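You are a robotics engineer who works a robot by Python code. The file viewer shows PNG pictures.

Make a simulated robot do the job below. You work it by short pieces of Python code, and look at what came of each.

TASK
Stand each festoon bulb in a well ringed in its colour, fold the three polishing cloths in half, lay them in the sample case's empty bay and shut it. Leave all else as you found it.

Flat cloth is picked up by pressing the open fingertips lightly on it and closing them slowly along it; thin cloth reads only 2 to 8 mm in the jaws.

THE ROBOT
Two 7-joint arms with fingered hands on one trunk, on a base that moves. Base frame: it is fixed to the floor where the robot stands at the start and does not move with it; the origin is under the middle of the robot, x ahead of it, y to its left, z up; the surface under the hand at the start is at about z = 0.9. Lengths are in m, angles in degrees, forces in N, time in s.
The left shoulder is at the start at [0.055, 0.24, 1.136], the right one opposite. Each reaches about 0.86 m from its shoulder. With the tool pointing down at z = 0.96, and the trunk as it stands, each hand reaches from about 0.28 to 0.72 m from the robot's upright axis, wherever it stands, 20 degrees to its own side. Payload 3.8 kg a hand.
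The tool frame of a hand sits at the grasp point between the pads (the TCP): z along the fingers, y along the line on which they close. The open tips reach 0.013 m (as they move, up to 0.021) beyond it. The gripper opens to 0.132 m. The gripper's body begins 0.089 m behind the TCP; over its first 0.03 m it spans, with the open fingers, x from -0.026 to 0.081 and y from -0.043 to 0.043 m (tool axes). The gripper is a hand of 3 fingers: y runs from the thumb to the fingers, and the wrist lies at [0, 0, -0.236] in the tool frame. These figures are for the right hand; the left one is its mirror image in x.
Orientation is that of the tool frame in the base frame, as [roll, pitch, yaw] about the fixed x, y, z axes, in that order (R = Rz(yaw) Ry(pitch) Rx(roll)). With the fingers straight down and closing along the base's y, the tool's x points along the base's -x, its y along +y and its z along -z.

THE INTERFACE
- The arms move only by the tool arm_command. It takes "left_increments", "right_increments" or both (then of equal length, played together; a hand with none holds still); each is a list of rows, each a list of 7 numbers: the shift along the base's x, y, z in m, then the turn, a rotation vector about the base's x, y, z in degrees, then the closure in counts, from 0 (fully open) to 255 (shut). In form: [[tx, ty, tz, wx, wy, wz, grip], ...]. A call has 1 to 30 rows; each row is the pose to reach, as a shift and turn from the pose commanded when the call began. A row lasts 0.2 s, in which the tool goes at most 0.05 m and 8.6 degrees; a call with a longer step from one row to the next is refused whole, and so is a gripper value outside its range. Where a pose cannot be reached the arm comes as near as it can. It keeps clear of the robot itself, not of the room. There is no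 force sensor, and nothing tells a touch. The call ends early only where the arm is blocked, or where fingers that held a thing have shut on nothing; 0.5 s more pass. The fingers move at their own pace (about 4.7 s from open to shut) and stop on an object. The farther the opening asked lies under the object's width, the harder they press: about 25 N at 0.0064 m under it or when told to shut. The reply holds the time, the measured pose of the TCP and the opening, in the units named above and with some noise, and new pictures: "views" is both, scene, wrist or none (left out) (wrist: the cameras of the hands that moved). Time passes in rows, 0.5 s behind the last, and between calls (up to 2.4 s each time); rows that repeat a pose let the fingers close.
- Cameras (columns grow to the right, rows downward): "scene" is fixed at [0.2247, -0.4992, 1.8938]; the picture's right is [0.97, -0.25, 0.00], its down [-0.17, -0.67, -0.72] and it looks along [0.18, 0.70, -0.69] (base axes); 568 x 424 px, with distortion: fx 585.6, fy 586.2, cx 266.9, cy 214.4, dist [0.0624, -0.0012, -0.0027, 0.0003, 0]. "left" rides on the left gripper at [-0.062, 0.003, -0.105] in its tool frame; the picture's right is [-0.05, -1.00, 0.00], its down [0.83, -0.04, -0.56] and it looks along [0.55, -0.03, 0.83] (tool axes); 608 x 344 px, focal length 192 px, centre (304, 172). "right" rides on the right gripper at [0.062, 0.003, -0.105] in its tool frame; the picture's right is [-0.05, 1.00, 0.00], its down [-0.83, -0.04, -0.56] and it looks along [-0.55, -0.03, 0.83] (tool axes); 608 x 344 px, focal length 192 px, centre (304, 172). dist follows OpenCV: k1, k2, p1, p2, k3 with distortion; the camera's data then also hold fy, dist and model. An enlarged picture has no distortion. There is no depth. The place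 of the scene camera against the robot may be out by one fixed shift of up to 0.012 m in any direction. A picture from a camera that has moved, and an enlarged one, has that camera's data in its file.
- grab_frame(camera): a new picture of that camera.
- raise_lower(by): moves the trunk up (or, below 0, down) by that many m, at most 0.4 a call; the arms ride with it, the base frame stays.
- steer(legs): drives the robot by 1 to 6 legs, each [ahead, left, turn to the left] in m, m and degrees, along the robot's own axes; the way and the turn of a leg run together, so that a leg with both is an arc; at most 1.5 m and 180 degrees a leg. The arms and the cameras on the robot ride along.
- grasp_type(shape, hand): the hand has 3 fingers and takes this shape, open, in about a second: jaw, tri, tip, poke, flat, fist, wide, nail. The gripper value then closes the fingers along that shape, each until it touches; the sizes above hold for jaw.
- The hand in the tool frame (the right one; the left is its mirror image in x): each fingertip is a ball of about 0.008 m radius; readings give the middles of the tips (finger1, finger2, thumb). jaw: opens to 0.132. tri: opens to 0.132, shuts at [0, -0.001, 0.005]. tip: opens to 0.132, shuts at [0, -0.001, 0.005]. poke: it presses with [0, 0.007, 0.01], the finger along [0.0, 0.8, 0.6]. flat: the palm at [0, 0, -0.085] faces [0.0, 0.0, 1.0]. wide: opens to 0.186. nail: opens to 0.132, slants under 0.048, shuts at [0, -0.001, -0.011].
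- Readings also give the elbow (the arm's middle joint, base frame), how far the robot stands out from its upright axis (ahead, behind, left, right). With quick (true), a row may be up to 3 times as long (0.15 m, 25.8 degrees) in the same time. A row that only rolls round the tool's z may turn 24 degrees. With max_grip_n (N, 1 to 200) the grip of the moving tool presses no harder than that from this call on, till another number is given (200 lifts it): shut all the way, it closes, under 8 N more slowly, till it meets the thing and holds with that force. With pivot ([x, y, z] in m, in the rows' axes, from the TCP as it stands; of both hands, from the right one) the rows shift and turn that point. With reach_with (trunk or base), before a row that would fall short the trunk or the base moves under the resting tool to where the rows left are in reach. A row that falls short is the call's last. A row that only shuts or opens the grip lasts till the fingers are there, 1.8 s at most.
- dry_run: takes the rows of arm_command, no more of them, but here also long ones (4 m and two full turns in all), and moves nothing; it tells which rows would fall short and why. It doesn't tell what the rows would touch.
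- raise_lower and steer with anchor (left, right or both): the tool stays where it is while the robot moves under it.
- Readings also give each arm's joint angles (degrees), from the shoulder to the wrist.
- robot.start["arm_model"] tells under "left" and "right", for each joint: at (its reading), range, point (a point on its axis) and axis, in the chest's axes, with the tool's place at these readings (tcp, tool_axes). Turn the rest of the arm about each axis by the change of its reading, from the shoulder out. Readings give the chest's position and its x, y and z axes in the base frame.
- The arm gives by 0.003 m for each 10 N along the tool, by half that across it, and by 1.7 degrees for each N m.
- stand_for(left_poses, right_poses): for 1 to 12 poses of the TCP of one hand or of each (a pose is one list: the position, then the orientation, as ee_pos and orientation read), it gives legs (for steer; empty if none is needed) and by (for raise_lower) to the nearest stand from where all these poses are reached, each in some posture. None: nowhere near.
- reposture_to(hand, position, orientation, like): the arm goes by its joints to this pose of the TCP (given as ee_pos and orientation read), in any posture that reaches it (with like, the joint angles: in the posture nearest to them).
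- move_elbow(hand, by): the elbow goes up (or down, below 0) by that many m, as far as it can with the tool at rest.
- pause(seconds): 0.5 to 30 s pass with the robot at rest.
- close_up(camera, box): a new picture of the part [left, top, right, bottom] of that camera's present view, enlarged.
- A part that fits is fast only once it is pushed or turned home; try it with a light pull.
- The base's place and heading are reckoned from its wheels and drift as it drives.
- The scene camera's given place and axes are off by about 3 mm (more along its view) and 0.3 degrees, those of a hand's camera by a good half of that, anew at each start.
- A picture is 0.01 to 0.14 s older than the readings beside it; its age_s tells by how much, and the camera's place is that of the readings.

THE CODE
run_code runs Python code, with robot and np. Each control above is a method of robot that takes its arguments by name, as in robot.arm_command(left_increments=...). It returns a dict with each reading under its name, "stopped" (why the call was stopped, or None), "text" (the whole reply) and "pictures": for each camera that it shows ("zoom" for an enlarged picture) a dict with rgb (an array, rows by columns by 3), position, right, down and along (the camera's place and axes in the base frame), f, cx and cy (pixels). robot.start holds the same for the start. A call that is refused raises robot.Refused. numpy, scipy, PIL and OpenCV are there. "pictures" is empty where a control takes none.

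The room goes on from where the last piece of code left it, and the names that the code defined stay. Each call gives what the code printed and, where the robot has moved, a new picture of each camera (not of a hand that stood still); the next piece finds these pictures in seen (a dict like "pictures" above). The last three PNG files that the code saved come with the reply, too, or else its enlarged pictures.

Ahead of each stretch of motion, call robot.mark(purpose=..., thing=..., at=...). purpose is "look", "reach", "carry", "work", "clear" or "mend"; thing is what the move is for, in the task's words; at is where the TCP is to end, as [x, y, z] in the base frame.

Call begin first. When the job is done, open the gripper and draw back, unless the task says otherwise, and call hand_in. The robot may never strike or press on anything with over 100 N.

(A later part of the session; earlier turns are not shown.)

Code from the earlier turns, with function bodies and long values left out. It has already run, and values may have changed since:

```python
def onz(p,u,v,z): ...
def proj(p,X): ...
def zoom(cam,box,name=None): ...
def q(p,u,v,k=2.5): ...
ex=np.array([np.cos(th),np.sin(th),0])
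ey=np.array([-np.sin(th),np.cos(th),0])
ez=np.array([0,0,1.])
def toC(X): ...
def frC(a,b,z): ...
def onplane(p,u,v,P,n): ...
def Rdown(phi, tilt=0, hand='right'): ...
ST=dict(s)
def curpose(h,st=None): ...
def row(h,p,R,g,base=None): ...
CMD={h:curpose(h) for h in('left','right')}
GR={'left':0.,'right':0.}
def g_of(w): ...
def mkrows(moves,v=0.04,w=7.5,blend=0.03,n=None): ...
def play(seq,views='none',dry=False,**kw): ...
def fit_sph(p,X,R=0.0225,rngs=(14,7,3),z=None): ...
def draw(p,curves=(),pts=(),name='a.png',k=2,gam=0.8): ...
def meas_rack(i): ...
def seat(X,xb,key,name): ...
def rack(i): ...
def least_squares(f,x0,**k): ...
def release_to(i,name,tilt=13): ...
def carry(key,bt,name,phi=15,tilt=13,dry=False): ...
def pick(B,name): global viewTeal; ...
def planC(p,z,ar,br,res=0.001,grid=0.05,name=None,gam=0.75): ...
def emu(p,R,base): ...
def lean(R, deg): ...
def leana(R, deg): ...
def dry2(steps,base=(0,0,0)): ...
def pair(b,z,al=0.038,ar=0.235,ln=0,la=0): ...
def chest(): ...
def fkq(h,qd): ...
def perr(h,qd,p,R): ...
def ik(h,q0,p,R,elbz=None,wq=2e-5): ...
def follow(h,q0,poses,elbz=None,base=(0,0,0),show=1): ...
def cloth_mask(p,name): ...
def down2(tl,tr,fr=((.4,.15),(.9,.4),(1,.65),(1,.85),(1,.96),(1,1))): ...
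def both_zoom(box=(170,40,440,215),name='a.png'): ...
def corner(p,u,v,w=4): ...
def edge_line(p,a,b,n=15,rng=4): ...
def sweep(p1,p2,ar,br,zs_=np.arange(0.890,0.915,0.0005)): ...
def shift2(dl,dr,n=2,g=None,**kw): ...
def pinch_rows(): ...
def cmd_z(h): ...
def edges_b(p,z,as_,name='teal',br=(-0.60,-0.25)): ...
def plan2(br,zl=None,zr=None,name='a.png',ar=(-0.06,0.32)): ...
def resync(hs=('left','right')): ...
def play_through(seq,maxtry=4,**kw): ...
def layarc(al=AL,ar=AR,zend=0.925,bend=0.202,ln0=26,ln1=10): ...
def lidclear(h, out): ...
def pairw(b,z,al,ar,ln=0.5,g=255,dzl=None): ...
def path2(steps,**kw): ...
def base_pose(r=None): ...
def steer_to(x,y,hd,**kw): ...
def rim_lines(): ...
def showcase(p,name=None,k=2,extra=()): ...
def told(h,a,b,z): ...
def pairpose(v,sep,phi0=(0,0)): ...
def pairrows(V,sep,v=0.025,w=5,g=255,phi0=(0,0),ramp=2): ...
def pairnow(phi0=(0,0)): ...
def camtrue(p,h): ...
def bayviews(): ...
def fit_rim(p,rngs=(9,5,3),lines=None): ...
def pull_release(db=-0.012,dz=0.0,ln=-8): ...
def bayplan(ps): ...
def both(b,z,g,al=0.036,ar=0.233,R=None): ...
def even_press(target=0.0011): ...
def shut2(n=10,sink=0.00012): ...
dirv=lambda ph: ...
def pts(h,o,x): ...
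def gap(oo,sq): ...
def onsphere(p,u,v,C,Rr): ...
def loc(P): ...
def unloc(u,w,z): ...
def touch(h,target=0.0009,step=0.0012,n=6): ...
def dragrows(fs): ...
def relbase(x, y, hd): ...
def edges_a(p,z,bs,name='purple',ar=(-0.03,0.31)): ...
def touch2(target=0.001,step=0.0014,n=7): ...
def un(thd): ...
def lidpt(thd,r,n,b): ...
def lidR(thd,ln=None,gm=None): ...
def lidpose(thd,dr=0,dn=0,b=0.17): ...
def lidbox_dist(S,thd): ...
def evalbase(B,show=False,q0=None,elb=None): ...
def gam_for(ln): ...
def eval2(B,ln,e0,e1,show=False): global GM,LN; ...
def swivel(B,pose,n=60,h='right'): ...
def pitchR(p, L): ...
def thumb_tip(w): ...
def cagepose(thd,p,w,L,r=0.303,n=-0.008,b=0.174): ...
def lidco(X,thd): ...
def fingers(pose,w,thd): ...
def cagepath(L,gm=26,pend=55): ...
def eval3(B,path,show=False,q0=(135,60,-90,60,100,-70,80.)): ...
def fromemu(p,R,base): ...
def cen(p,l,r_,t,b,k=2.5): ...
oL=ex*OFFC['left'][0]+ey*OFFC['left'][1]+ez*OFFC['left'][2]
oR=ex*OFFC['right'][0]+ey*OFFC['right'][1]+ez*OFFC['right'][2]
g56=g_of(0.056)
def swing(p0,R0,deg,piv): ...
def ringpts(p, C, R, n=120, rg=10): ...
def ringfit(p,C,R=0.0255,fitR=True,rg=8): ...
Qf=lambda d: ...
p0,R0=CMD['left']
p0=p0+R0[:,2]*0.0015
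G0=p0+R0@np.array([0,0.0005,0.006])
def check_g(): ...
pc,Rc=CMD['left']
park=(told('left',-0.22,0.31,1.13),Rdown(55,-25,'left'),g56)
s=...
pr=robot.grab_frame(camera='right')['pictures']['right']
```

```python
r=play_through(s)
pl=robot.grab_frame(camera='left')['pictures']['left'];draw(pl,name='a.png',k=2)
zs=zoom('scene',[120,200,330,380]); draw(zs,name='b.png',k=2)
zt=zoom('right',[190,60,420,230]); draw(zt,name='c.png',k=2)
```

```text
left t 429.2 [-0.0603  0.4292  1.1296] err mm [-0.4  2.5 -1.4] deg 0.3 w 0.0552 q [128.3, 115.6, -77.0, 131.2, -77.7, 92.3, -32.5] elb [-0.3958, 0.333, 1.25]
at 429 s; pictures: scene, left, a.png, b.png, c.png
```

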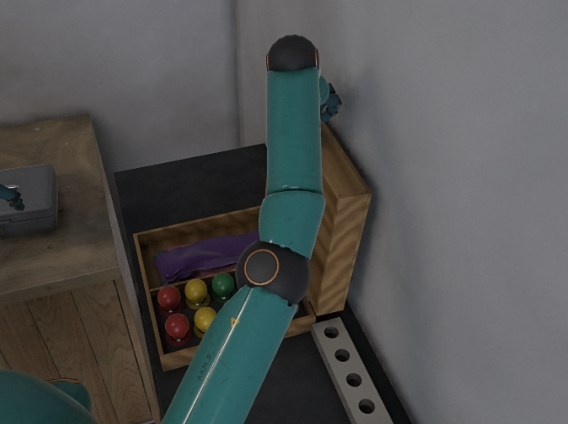

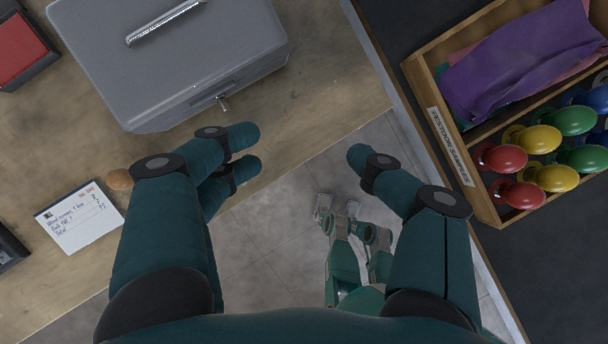

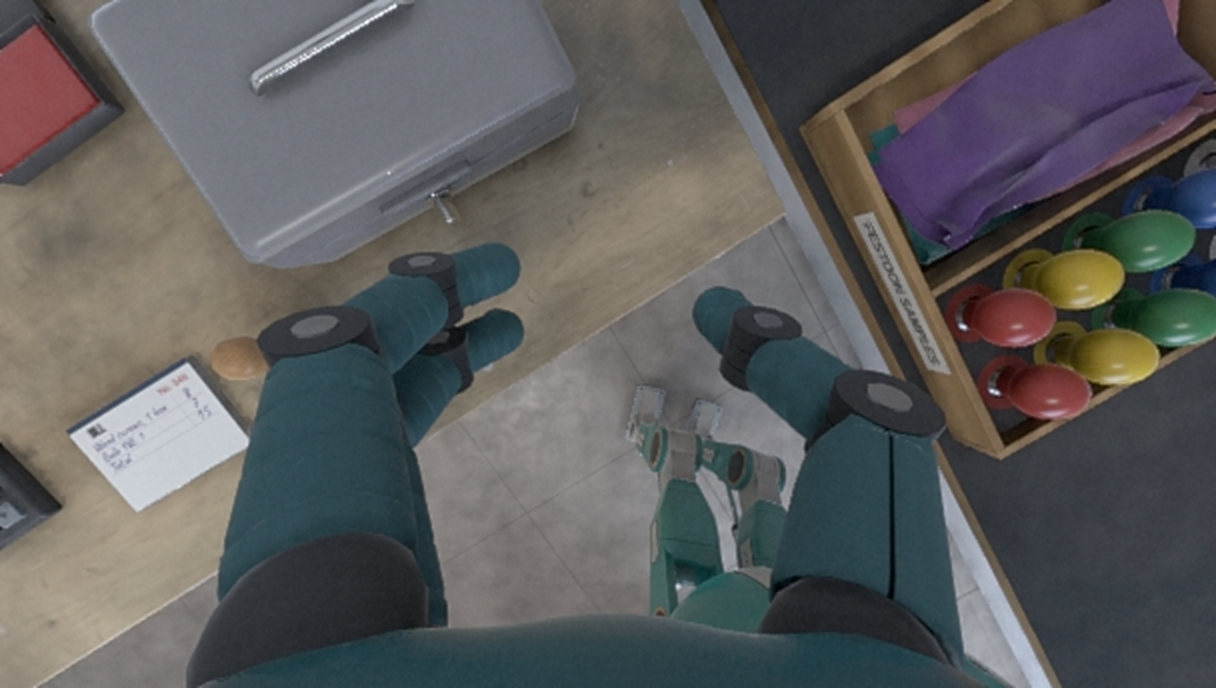

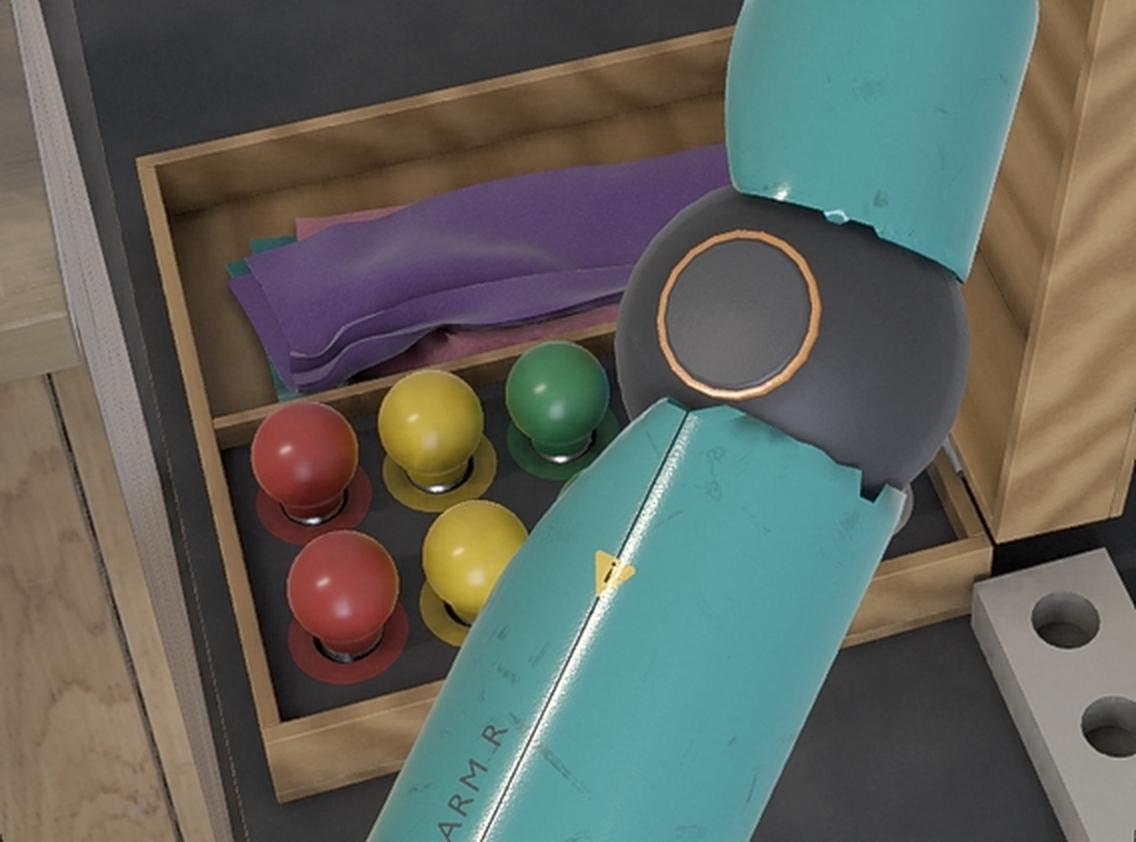

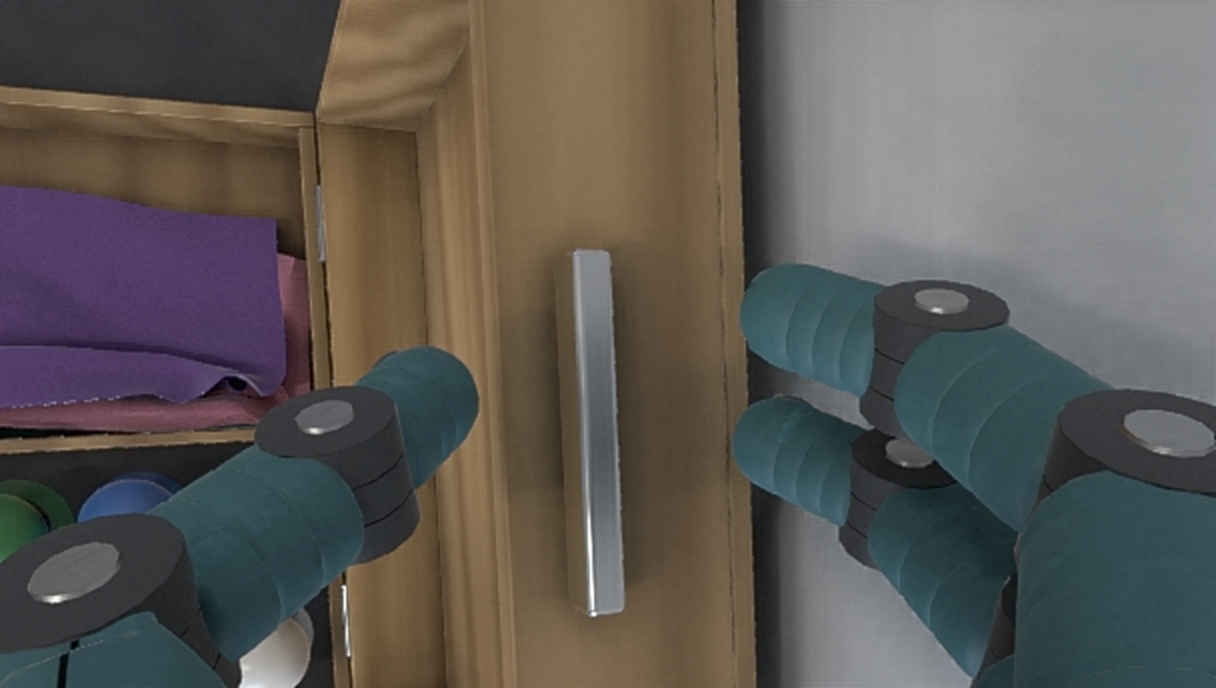

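```python
u,nn=un(93.8)
for rr in (0.318,0.321,0.324):
    print('r',rr)
    for nm,uv,dr in (('tab',(574,251),0),('tab',(611,251),0),('tab',(587,615),0),('tab',(624,611),0),('rim',(485,10),-0.011),('rim',(515,680),-0.011),('back',(738,10),-0.011),('back',(757,680),-0.011)):
        X=onplane(*q(zt,*uv,k=2),lidpt(93.8,rr+dr,0,0)-oR,u)
        print('  ',nm,lidco(X+oR,93.8).round(4))
p,R=curpose('right')
print('thumb',lidco(p+oR+R@thumb_tip(0.04),93.8).round(4),fingers((p,R),0.04,93.8), (p-CMD['right'][0]).round(4))
print(ST['right_fingertips'],ST['right_joint angles'])
```

```text
r 0.318
   tab [0.318  0.0174 0.2053]
   tab [0.318  0.0252 0.2057]
   tab [0.318  0.0169 0.1346]
   tab [0.318  0.0249 0.1342]
   rim [0.307  0.0054 0.2531]
   rim [0.307  0.0048 0.1203]
   back [0.307  0.064  0.2626]
   back [0.307  0.0639 0.1094]
r 0.321
   tab [0.321  0.0162 0.2047]
   tab [0.321  0.0238 0.205 ]
   tab [0.321  0.0157 0.1355]
   tab [0.321  0.0236 0.1351]
   rim [0.31   0.0045 0.2516]
   rim [0.31   0.004  0.1214]
   back [0.31   0.0619 0.2609]
   back [0.31   0.0619 0.1107]
r 0.324
   tab [0.324  0.015  0.2041]
   tab [0.324  0.0224 0.2044]
   tab [0.324  0.0145 0.1364]
   tab [0.324  0.0222 0.136 ]
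   rim [0.313  0.0036 0.2501]
   rim [0.313  0.0031 0.1225]
   back [0.313  0.0599 0.2592]
   back [0.313  0.0598 0.112 ]
thumb [ 0.3319 -0.0162  0.1767] [array([0.3504, 0.0384, 0.1671]), array([0.3612, 0.0331, 0.1879])] [ 0.0005  0.0029 -0.001 ]
[[0.012, 0.028, 0.0058], [-0.0123, 0.0282, 0.004], [0.0002, -0.0306, 0.004]] [138.2, 38.6, -82.3, 35.2, 100.7, -81.7, 64.2]
at 429 s; pictures: none, as the robot has not moved
```

```python
def d_rect(r,n,r0,r1,n0,n1): return np.hypot(max(r0-r,0,r-r1),max(n0-n,0,n-n1))
def fclear(pose,w,thd): return min(min(d_rect(f[0],f[1],0,0.310,0.001,0.062),d_rect(f[0],f[1],0.31,0.321,0.016,0.024))-0.008 for f in fingers(pose,w,thd))
def cage(t,p,w,r=0.3035,n=-0.011,L=30): 
    P,R=cagepose(t,p,w,L,r=r,n=n,b=0.172);return (P,R,g_of(w))
A=[cage(93.8,22,0.038,r=0.325,n=-0.014),cage(93.8,22.2,0.035,r=0.311,n=-0.012),cage(93.8,22.2,0.034)]
ts=[92.5,90,86.5,82,77.5,73,69,65.5,63,62]
B=[cage(t,26+90-t,0.034) for t in ts]
Cs=[(61,55,.038),(59.5,56,.043),(58,57,.048),(56,58,.053),(54,58,.058),(52,58,.063),(50,58,.068),(47.5,58,.073),(44.5,58,.078),(41,58,.083),(37,58,.088),(32.5,57.5,.093),(28,57,.098),(23.5,56.5,.10),(19,56,.10),(15,55.5,.10),(11.5,55,.10),(9,55,.10),(7.5,55,.10)]
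Cc=[cage(t,p,w,n=-0.008) for t,p,w in Cs]
for (t,p,w),x in zip([(93.8,22,.034)]+[(t,0,.034) for t in ts]+Cs,[A[-1]]+B+Cc):
    print(t,p,w,'clear',round(fclear(x[:2],w,t),4),round(fclear(x[:2],w,t+0.7),4),fingers(x[:2],w,t)[0],toC(x[0]+oR).round(3))
play({'right':A+B},dry=True);play({'right':A+B+Cc},dry=True)
```

```text
93.8 22 0.034 clear 0.0018 0.0021 [0.3198 0.038  0.1621] [0.343 0.17  1.256]
92.5 0 0.034 clear 0.0018 0.0021 [0.3198 0.038  0.1621] [0.335 0.17  1.257]
90 0 0.034 clear 0.0018 0.0021 [0.3198 0.038  0.1621] [0.322 0.17  1.258]
86.5 0 0.034 clear 0.0018 0.0021 [0.3198 0.038  0.1621] [0.302 0.17  1.258]
82 0 0.034 clear 0.0018 0.0021 [0.3198 0.038  0.1621] [0.277 0.17  1.256]
77.5 0 0.034 clear 0.0018 0.0021 [0.3198 0.038  0.1621] [0.252 0.17  1.252]
73 0 0.034 clear 0.0018 0.0021 [0.3198 0.038  0.1621] [0.228 0.17  1.247]
69 0 0.034 clear 0.0018 0.0021 [0.3198 0.038  0.1621] [0.207 0.17  1.24 ]
65.5 0 0.034 clear 0.0018 0.0021 [0.3198 0.038  0.1621] [0.189 0.17  1.234]
63 0 0.034 clear 0.0018 0.0021 [0.3198 0.038  0.1621] [0.176 0.17  1.228]
62 0 0.034 clear 0.0018 0.0021 [0.3198 0.038  0.1621] [0.171 0.17  1.226]
61 55 0.038 clear 0.0035 0.004 [0.3215 0.0446 0.1621] [0.17  0.17  1.226]
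59.5 56 0.043 clear 0.0052 0.0058 [0.3232 0.0493 0.1621] [0.164 0.17  1.224]
58 57 0.048 clear 0.0068 0.0075 [0.3248 0.054  0.1621] [0.158 0.17  1.222]
56 58 0.053 clear 0.0078 0.0085 [0.3258 0.0589 0.1621] [0.15  0.17  1.219]
54 58 0.058 clear 0.0075 0.0081 [0.3253 0.0643 0.1621] [0.143 0.17  1.215]
52 58 0.063 clear 0.0084 0.0077 [0.3245 0.0697 0.1621] [0.136 0.17  1.21 ]
50 58 0.068 clear 0.0107 0.0089 [0.3233 0.0752 0.1621] [0.129 0.17  1.205]
47.5 58 0.073 clear 0.0138 0.0111 [0.321  0.0808 0.1621] [0.121 0.17  1.198]
44.5 58 0.078 clear 0.0175 0.0142 [0.3174 0.0864 0.1621] [0.111 0.17  1.189]
41 58 0.083 clear 0.0221 0.0184 [0.3124 0.092  0.1621] [0.1   0.17  1.177]
37 58 0.088 clear 0.0273 0.0237 [0.3058 0.0974 0.1621] [0.089 0.17  1.163]
32.5 57.5 0.093 clear 0.0322 0.0284 [0.2966 0.1022 0.1621] [0.077 0.17  1.145]
28 57 0.098 clear 0.0362 0.0327 [0.2866 0.1062 0.1621] [0.068 0.17  1.126]
23.5 56.5 0.1 clear 0.0362 0.0328 [0.2764 0.1062 0.1621] [0.059 0.17  1.104]
19 56 0.1 clear 0.0334 0.0302 [0.2665 0.1034 0.1621] [0.051 0.17  1.082]
15 55.5 0.1 clear 0.0302 0.027 [0.2579 0.1002 0.1621] [0.046 0.17  1.061]
11.5 55 0.1 clear 0.0267 0.0237 [0.2505 0.0967 0.1621] [0.043 0.17  1.043]
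9 55 0.1 clear 0.0243 0.0213 [0.246  0.0943 0.1621] [0.041 0.17  1.03 ]
7.5 55 0.1 clear 0.0228 0.0198 [0.2433 0.0928 0.1621] [0.04  0.17  1.022]
13 rows: every row is in reach
right fingertips at the last pose, as now bent (base frame): [[0.352, 0.323, 1.254], [0.363, 0.302, 1.247], [0.323, 0.31, 1.204]]
32 rows: every row is in reach
right fingertips at the last pose, as now bent (base frame): [[0.221, 0.315, 1.051], [0.232, 0.294, 1.044], [0.192, 0.302, 1.0]]
at 429 s; pictures: scene
```

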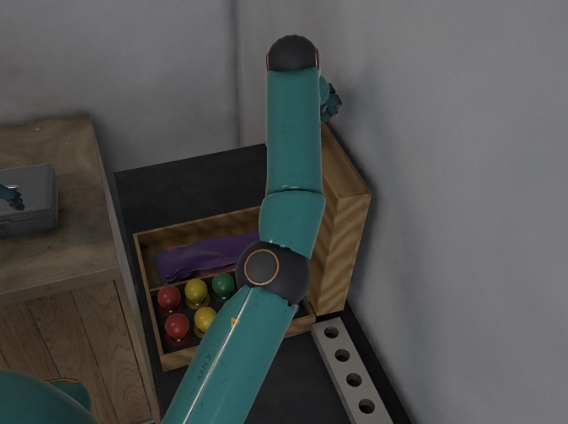

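```python
robot.mark(purpose='reach',thing="sample case's lid",at=list(map(float,A[-1][0])))
r=play_through({'right':A},max_grip_n=8)
def lidview(thd,name='a.png',box=[190,60,420,230]):
    z=zoom('right',box);cs=[]
    for rr,n_,b0,b1 in((0.31,0.002,0.05,0.3),(0.302,0.002,0.05,0.3),(0.31,0.062,0.05,0.3),(0.321,0.016,0.135,0.205),(0.321,0.024,0.135,0.205)):
        cs.append(proj(z,np.array([lidpt(thd,rr,n_,b)-oR for b in np.linspace(b0,b1,60)])))
    draw(z,curves=cs,name=name,k=2);p,R=curpose('right');w=ST['right_gripper_width']
    print('thumb',lidco(p+oR+R@thumb_tip(w),thd).round(4),fingers((p,R),w,thd));return z
zt=lidview(93.8)
```

```text
right t 430.4 [0.5092 0.3187 1.2623] err mm [0.2 2.7 0.1] deg 0.3 w 0.0345 q [135.3, 43.6, -82.4, 47.0, 98.7, -78.3, 70.2] elb [0.371, -0.0662, 1.327]
thumb [ 0.3035 -0.0108  0.1746] [array([0.3201, 0.0386, 0.1649]), array([0.3308, 0.0333, 0.1857])]
at 430 s; pictures: scene, right, a.png
```

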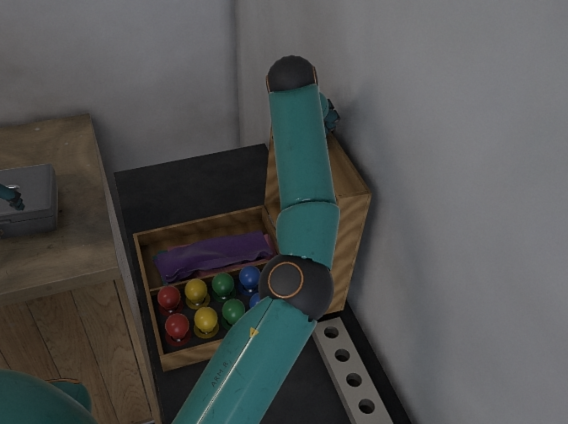

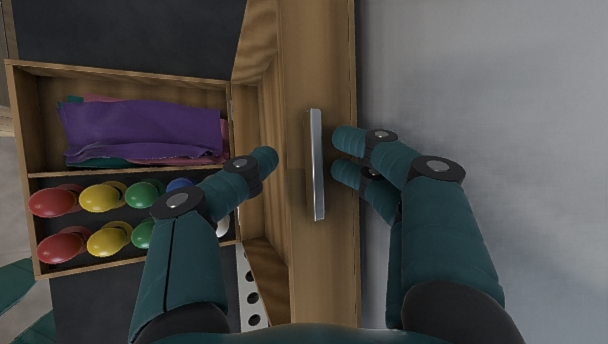

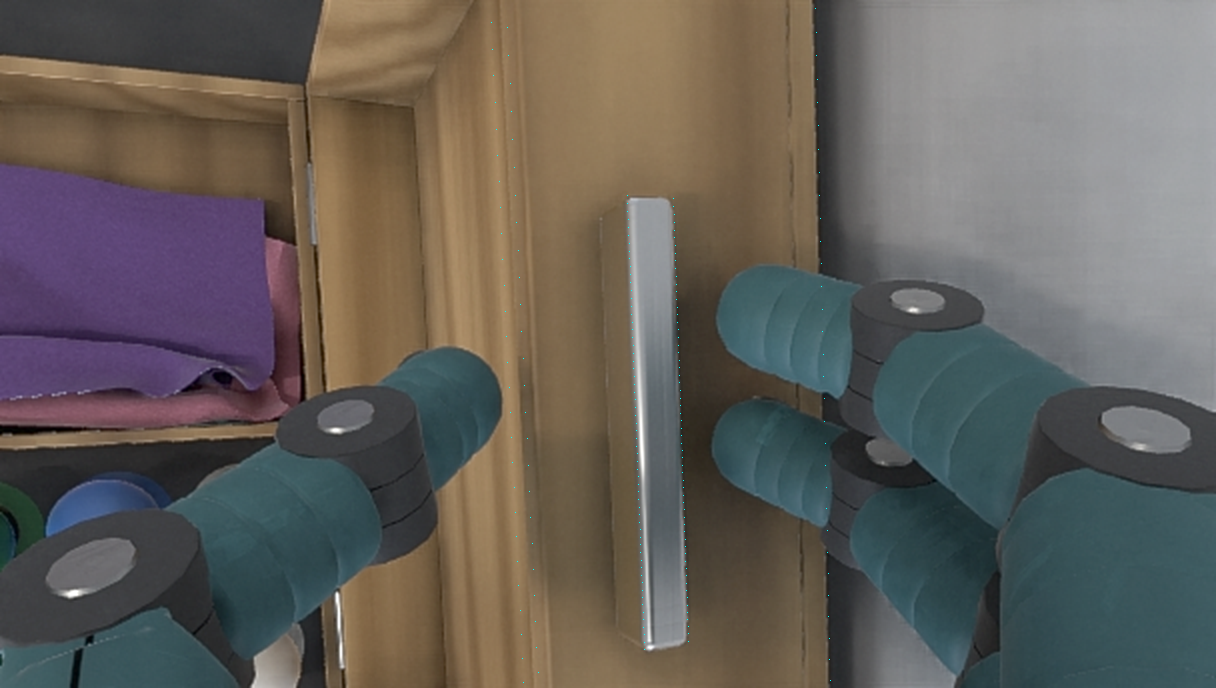

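```python
robot.mark(purpose='work',thing="sample case's lid",at=list(map(float,cage(3,55,0.1)[0])))
r=play_through({'right':B})
zt=lidview(62)
```

```text
right t 432.8 [0.3379 0.3083 1.2304] err mm [ 0.3  2.7 -1.1] deg 0.2 w 0.035 q [148.3, 41.7, -95.3, 98.6, 71.5, -81.3, 116.0] elb [0.3291, -0.076, 1.3819]
thumb [ 0.302  -0.0116  0.1747] [array([0.3189, 0.0383, 0.1648]), array([0.3296, 0.033 , 0.1856])]
at 433 s; pictures: scene, right, a.png
```

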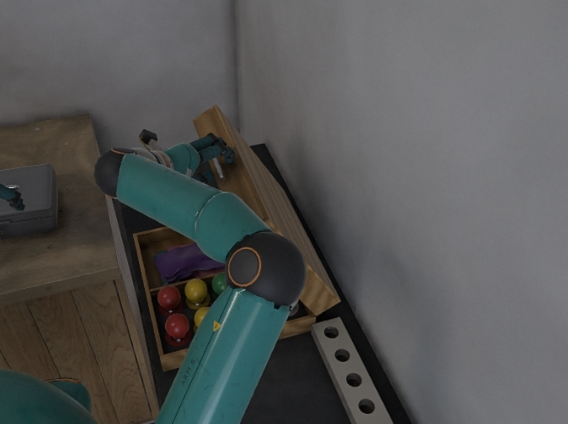

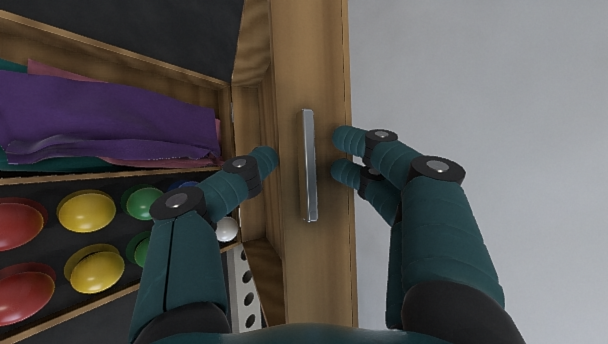

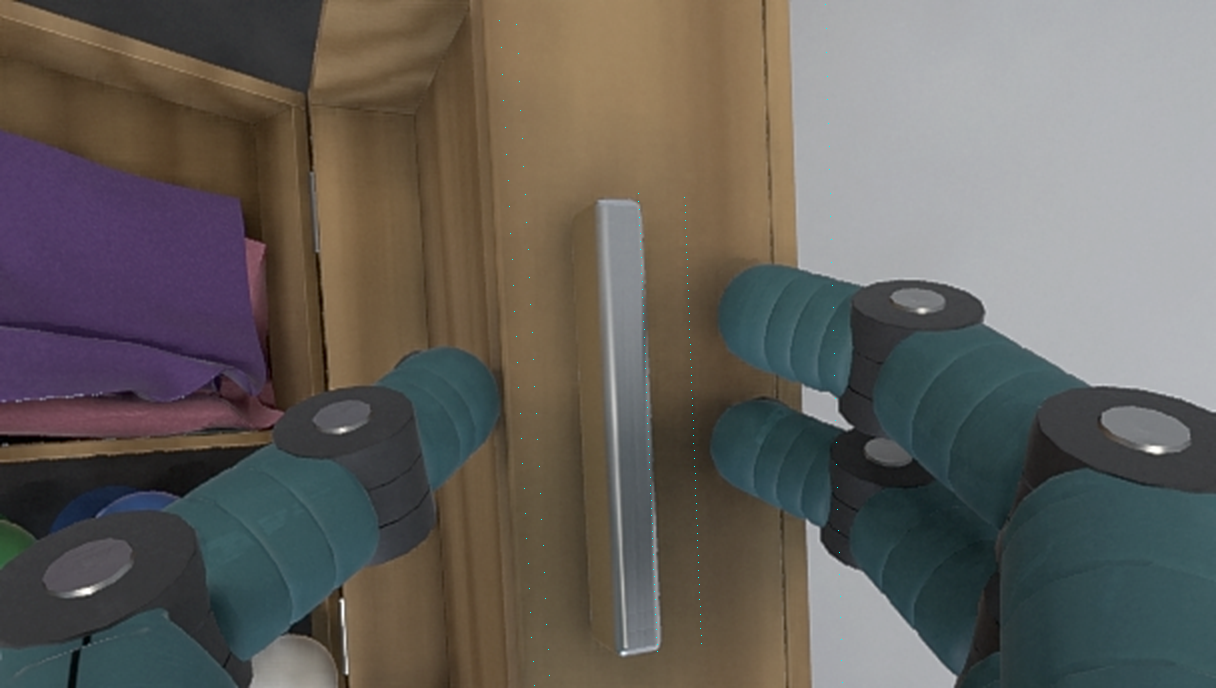

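```python
Cs1=[(61,55,.038),(59.5,56,.043),(58,57,.048),(56,58,.053),(54,58,.058),(52,58,.063),(49.5,58,.068),(46.5,58,.073),(43,58,.078),(39,58,.083),(35,57.5,.088),(32,57.5,.092),(30.5,57,.094)]
r=play_through({'right':[cage(t,p,w,n=-0.009,r=0.303) for t,p,w in Cs1]},max_grip_n=200)
zt=lidview(30.5,box=[100,30,420,260])
zs=zoom('scene',[90,130,360,380]); draw(zs,name='b.png',k=2)
zl=zoom('left',[380,0,608,230]); draw(zl,name='c.png',k=2)
print(ST['right_fingertips'])
```

```text
right t 435.8 [0.2393 0.303  1.1395] err mm [-0.2  3.4 -1. ] deg 0.3 w 0.0948 q [148.3, 27.0, -97.1, 107.1, 68.6, -89.0, 137.4] elb [0.276, -0.013, 1.3668]
thumb [ 0.3024 -0.0103  0.1753] [array([0.2908, 0.1013, 0.1655]), array([0.3027, 0.1018, 0.1863])]
[[0.0125, 0.0548, 0.0059], [-0.0121, 0.0545, 0.0046], [0.0, -0.059, 0.0046]]
at 436 s; pictures: scene, right, a.png, b.png, c.png
```

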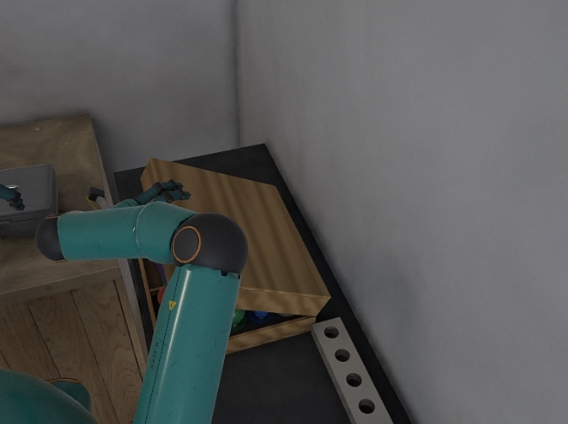

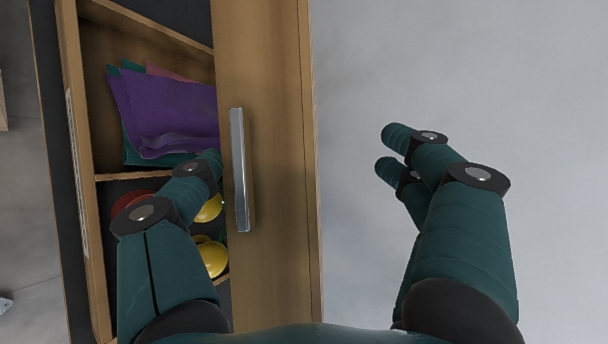

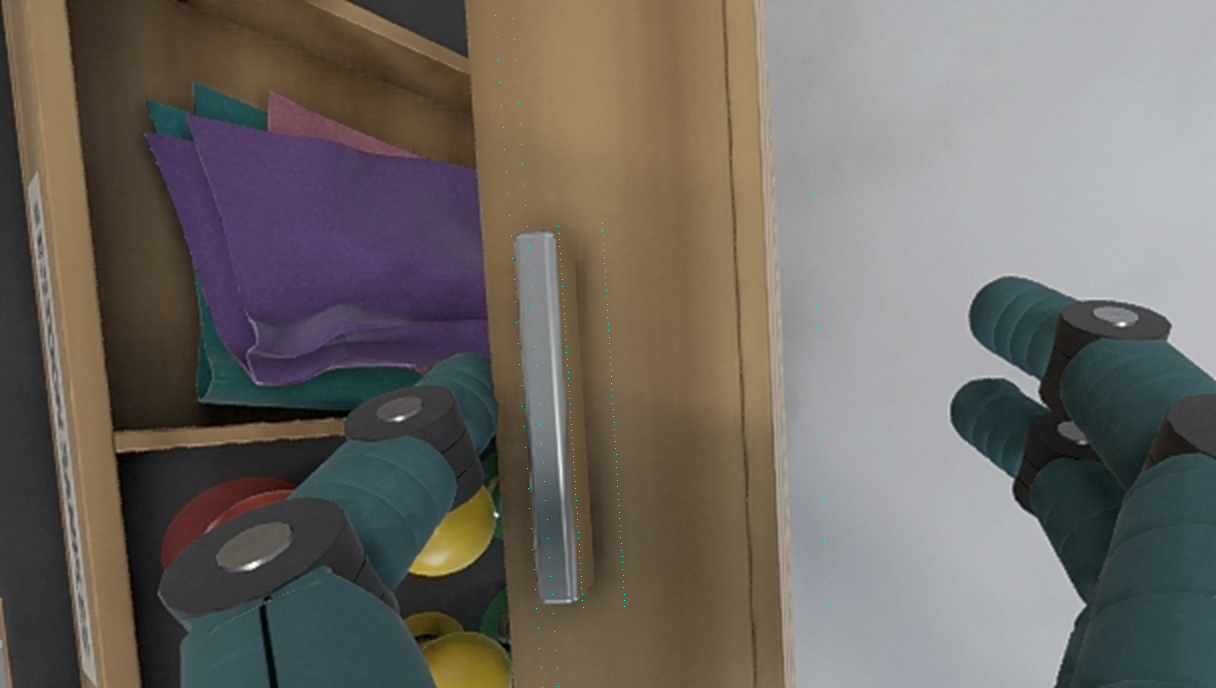

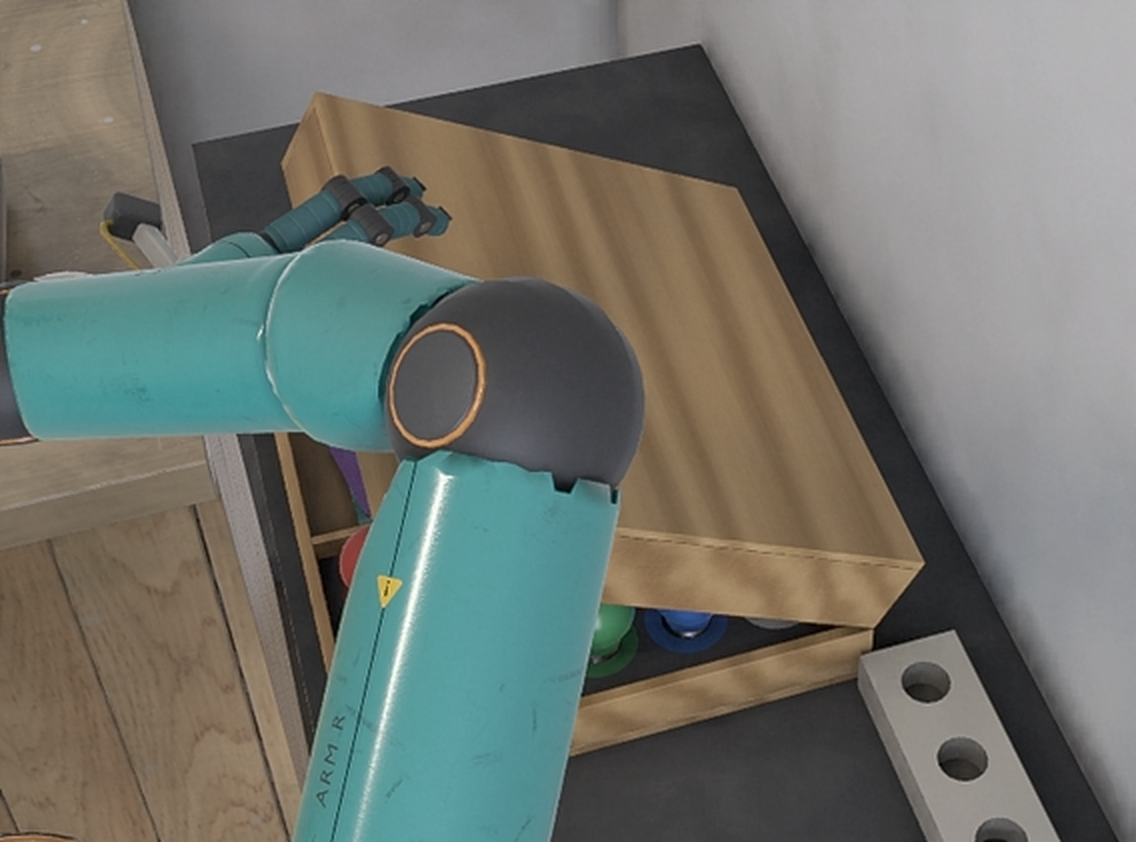

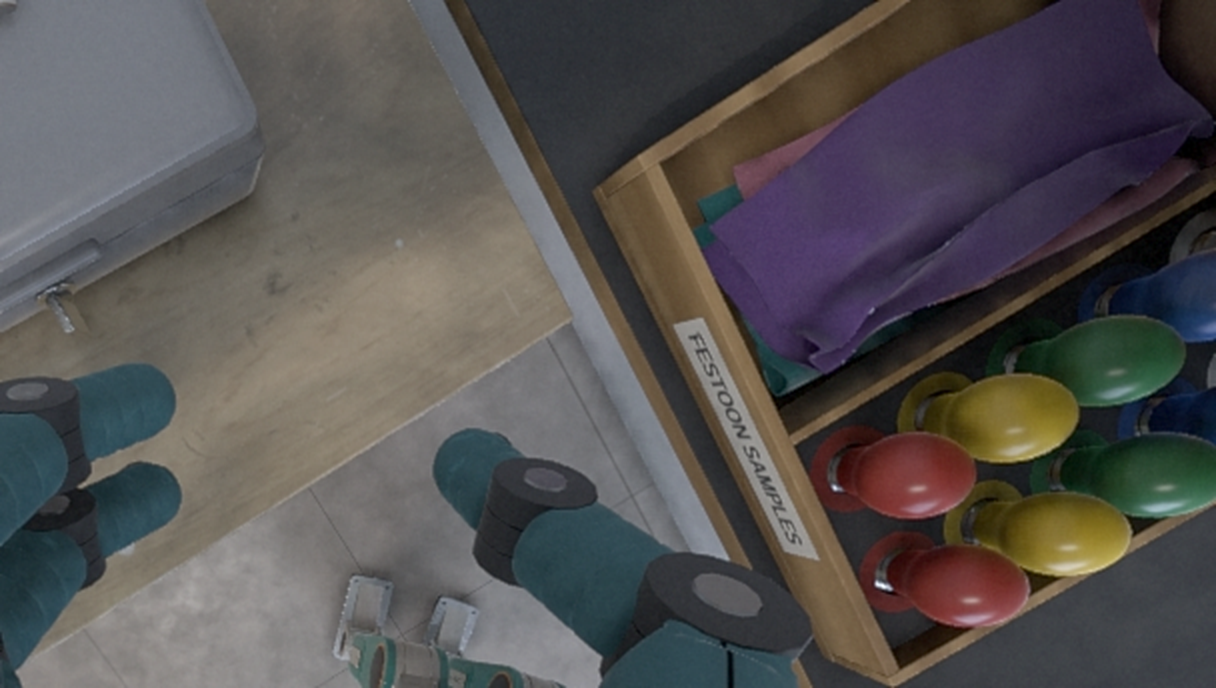

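```python
def fit_tab(z,uvs,th0):
    uvs=(np.array(uvs,float)+.5)/2-.5
    def f(x):
        P=np.array([lidpt(x[0],0.321+x[1],n_,b+x[2])-oR for n_,b in((0.016,0.205),(0.024,0.205),(0.016,0.135),(0.024,0.135))])
        return (proj(z,P)-uvs).ravel()
    s=least_squares(f,[th0,0,0],x_scale=[1,.005,.005]);return s.x,np.abs(s.fun).max()
x,e=fit_tab(zt,[(515,235),(554,233),(540,603),(577,602)],29);print(x.round(4),e)
p,R=curpose('right');tp=p+oR+R@np.array(ST['right_fingertips'][2])
print('thumb in lid frame',lidco(tp,x[0]).round(4),'depth under the edge',round(0.31+x[1]-lidco(tp,x[0])[0],4))
# base's front rim as the right camera sees it
for uv in ((72,10),(113,430),(139,680)):
    print([toC(onz(*q(zt,*uv,k=2),z-oR[2])+oR).round(4) for z in (0.9385,)])
```

```text
[ 2.87033e+01 -3.70000e-03 -2.00000e-04] 0.834184546197207
thumb in lid frame [ 0.3022 -0.0032  0.1756] depth under the edge 0.0041
[array([0.0111, 0.2962, 0.9385])]
[array([0.0093, 0.17  , 0.9385])]
[array([0.0085, 0.0896, 0.9385])]
at 436 s; pictures: none, as the robot has not moved
```

```python
Cs2=[(29.5,57,.094,.3005),(27,57,.094,.299),(23.5,56.5,.094,.299),(19.5,56.5,.094,.2993),(15.5,56,.094,.2997),(11.8,56,.094,.300),(8.8,56,.094,.3003),(6.6,56,.094,.3005),(5.5,56,.094,.3005)]
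seq=[cage(t,p,w,n=-0.009,r=rr) for t,p,w,rr in Cs2]
print(fclear(seq[-1][:2],0.094,5.5),fclear(seq[-1][:2],0.094,6.5))
r=play_through({'right':seq})
zt=lidview(5.5,box=[130,80,380,240])
zl=zoom('left',[380,0,608,230]); draw(zl,name='c.png',k=2)
print(ST['right_fingertips'])
```

```text
0.015400000000000004 0.011199999999999995
right t 438.0 [0.2057 0.3009 1.0119] err mm [-0.3  3.3 -2. ] deg 0.5 w 0.0942 q [139.2, 13.6, -103.3, 107.7, 61.0, -90.7, 153.5] elb [0.25, 0.046, 1.3009]
thumb [ 0.3005 -0.0111  0.1752] [array([0.2413, 0.0836, 0.1655]), array([0.2518, 0.0892, 0.1864])]
[[0.0125, 0.0548, 0.0059], [-0.012, 0.0554, 0.0049], [-0.0001, -0.0568, 0.0041]]
at 438 s; pictures: scene, right, a.png, c.png
```

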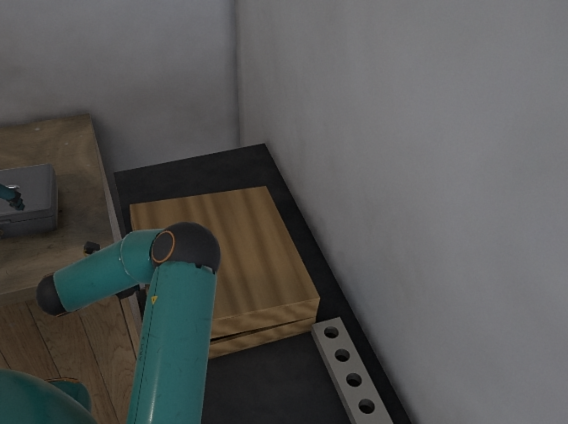

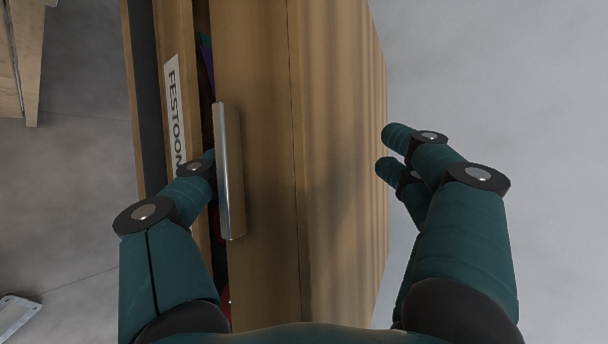

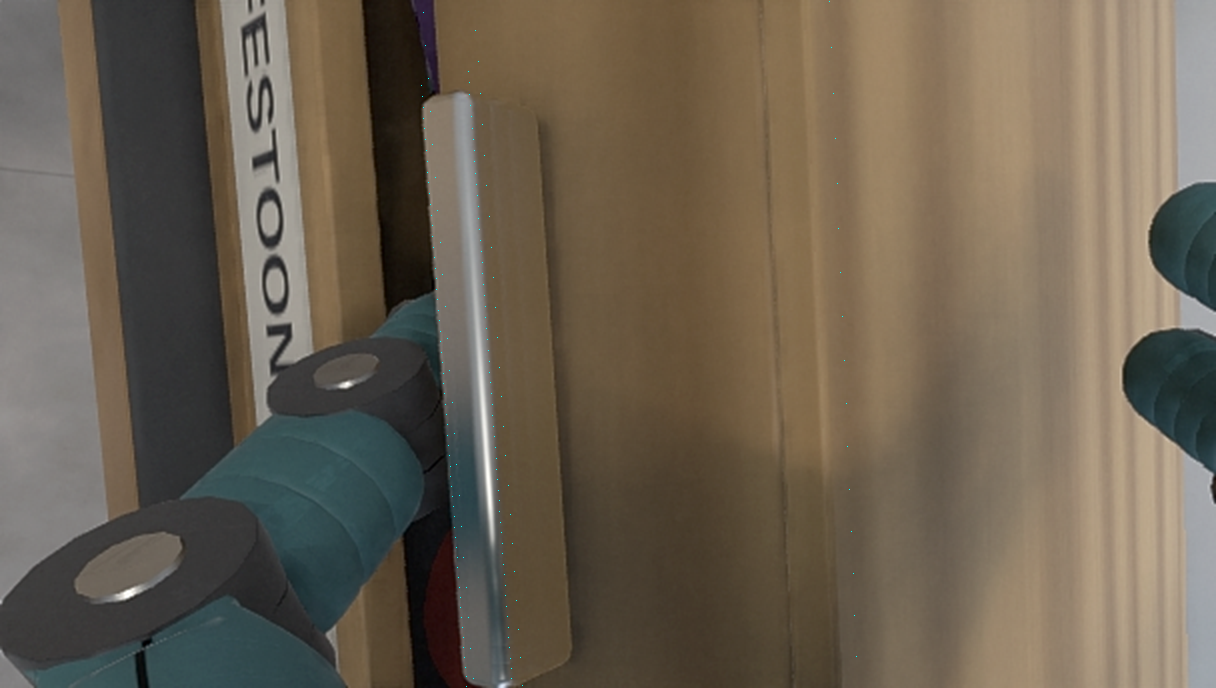

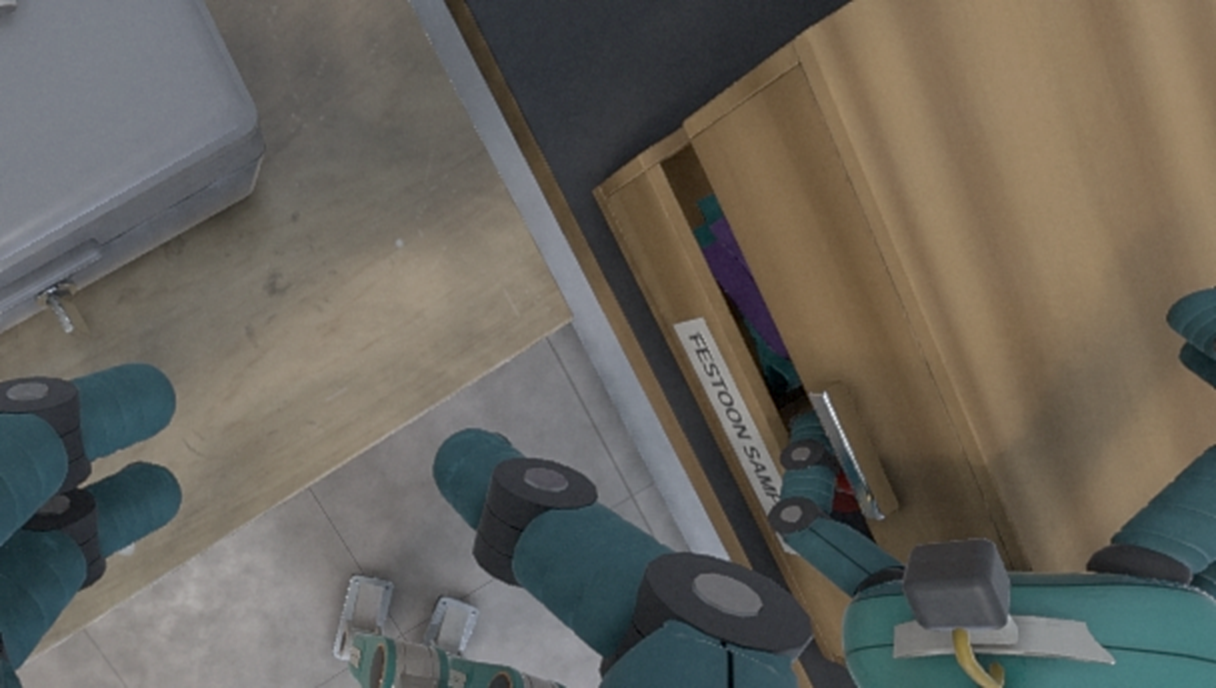

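```python
z2=zoom('left',[470,20,560,110]);draw(z2,name='a.png',k=2)
z3=zoom('left',[490,110,580,200]);draw(z3,name='b.png',k=2)
for nm,uv in (('base bottom',(606,197)),('base top',(643,173)),('lid bottom',(690,141)),('lid top',(810,63))):
    print(nm,toC(onplane(*q(zl,*uv,k=2),frC(0,0,0)-oL,ex)+oL).round(4))
p,R=curpose('right');tp=p+oR+R@np.array(ST['right_fingertips'][2]);print('thumb',toC(tp).round(4))
print('right cam: rim outer edge on plane a=0',[toC(onplane(*q(zt,*uv,k=2),frC(0,0,0)-oR,ex)+oR).round(4) for uv in((317,10),(343,330))])
print('right cam: rim inner edge z',[toC(onz(*q(zt,*uv,k=2),0.9385-oR[2])+oR).round(4) for uv in((363,10),(385,300),(413,680))])
x,e=fit_tab(zt,[(424,100),(468,93),(464,683),(510,687)],5);print(x.round(4),e)
```

```text
base bottom [-0.      0.3372  0.9073]
base top [-0.      0.336   0.9411]
lid bottom [-0.      0.3353  0.9755]
lid top [0.     0.3331 1.0347]
thumb [0.0101 0.1751 0.9568]
right cam: rim outer edge on plane a=0 [array([0.    , 0.2253, 0.9473]), array([0.    , 0.1793, 0.947 ])]
right cam: rim inner edge z [array([0.0111, 0.2307, 0.9385]), array([0.0109, 0.1843, 0.9385]), array([0.0105, 0.1202, 0.9385])]
[ 4.5788e+00 -3.9000e-03 -2.0000e-04] 2.0149205354939
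at 438 s; pictures: a.png, b.png
```

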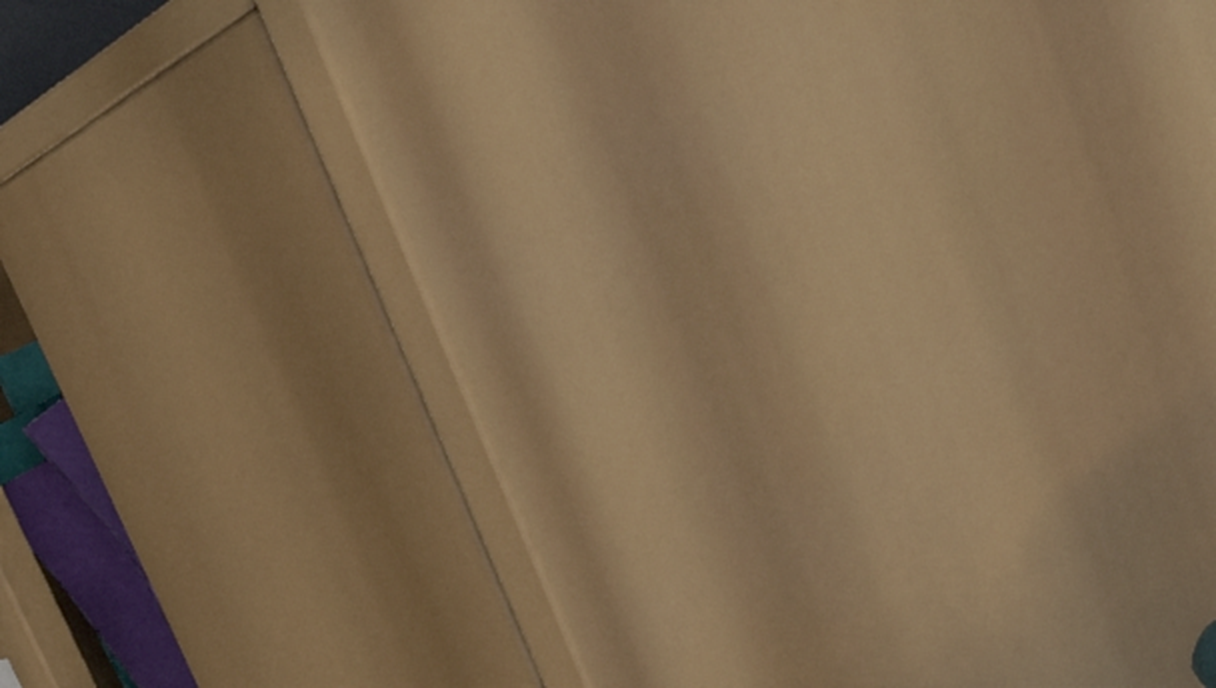

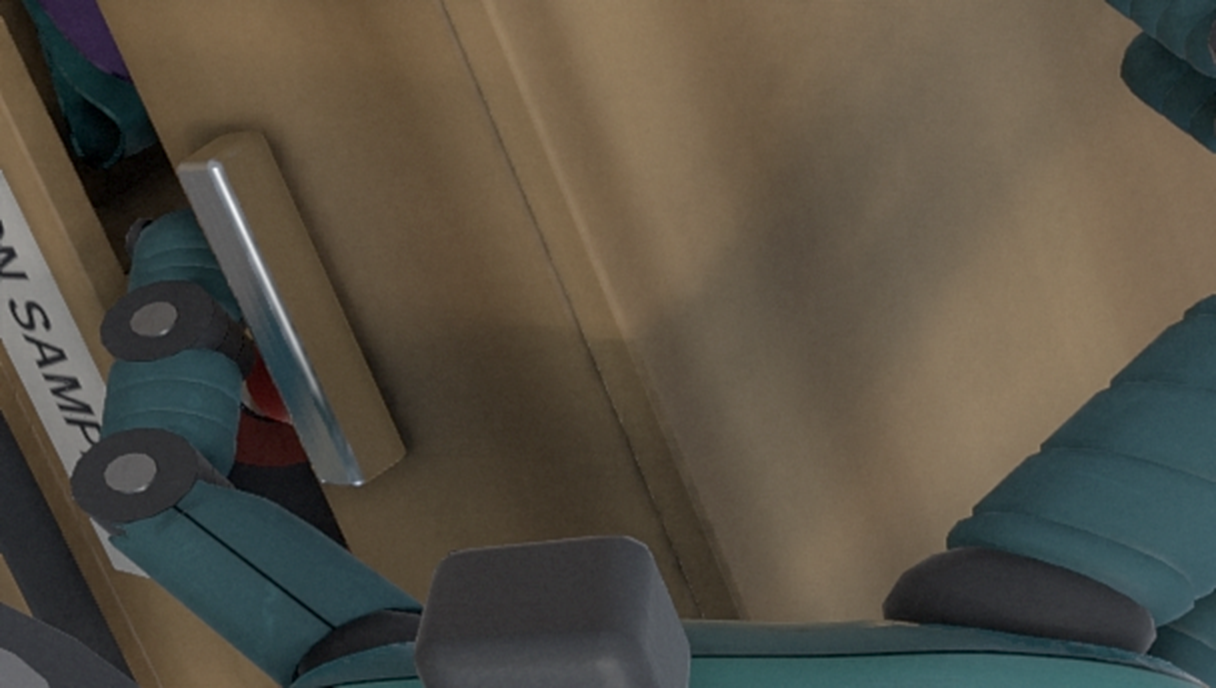

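```python
pc,Rc=CMD['right'];gc=GR['right']
dd=[(-0.001,-0.005),(-0.004,-0.009),(-0.007,-0.011),(-0.0095,-0.013),(-0.0115,-0.015),(-0.0135,-0.017),(-0.0155,-0.0187),(-0.018,-0.0197),(-0.023,-0.020),(-0.032,-0.019)]
seq=[(pc+da*ex+dz*ez,Rc,gc) for da,dz in dd]
r0=robot.dry_run(right_increments=[row('right',*x,base=CMD['right']) for x in seq]);print(r0['text'])
if 'every row is in reach' in r0['text']:
    r=play_through({'right':seq})
zt=lidview(0,box=[130,80,380,240])
zl=zoom('left',[380,0,608,230]); draw(zl,name='c.png',k=2)
zs=zoom('scene',[90,160,360,390]); draw(zs,name='b.png',k=2)
```

```text
every row is in reach
right fingertips at the last pose, as now bent (base frame): [[0.204, 0.314, 1.04], [0.214, 0.293, 1.034], [0.145, 0.299, 0.945]]
right t 440.5 [0.1747 0.2989 0.9946] err mm [ 0.6  3.3 -0.3] deg 0.4 w 0.0959 q [138.9, 8.0, -102.6, 105.7, 62.2, -92.9, 156.4] elb [0.2251, 0.0609, 1.287]
thumb [ 3.318e-01 -2.000e-04  1.751e-01] [array([0.2628, 0.0897, 0.1653]), array([0.2726, 0.0963, 0.1862])]
at 440 s; pictures: scene, right, a.png, c.png, b.png
```

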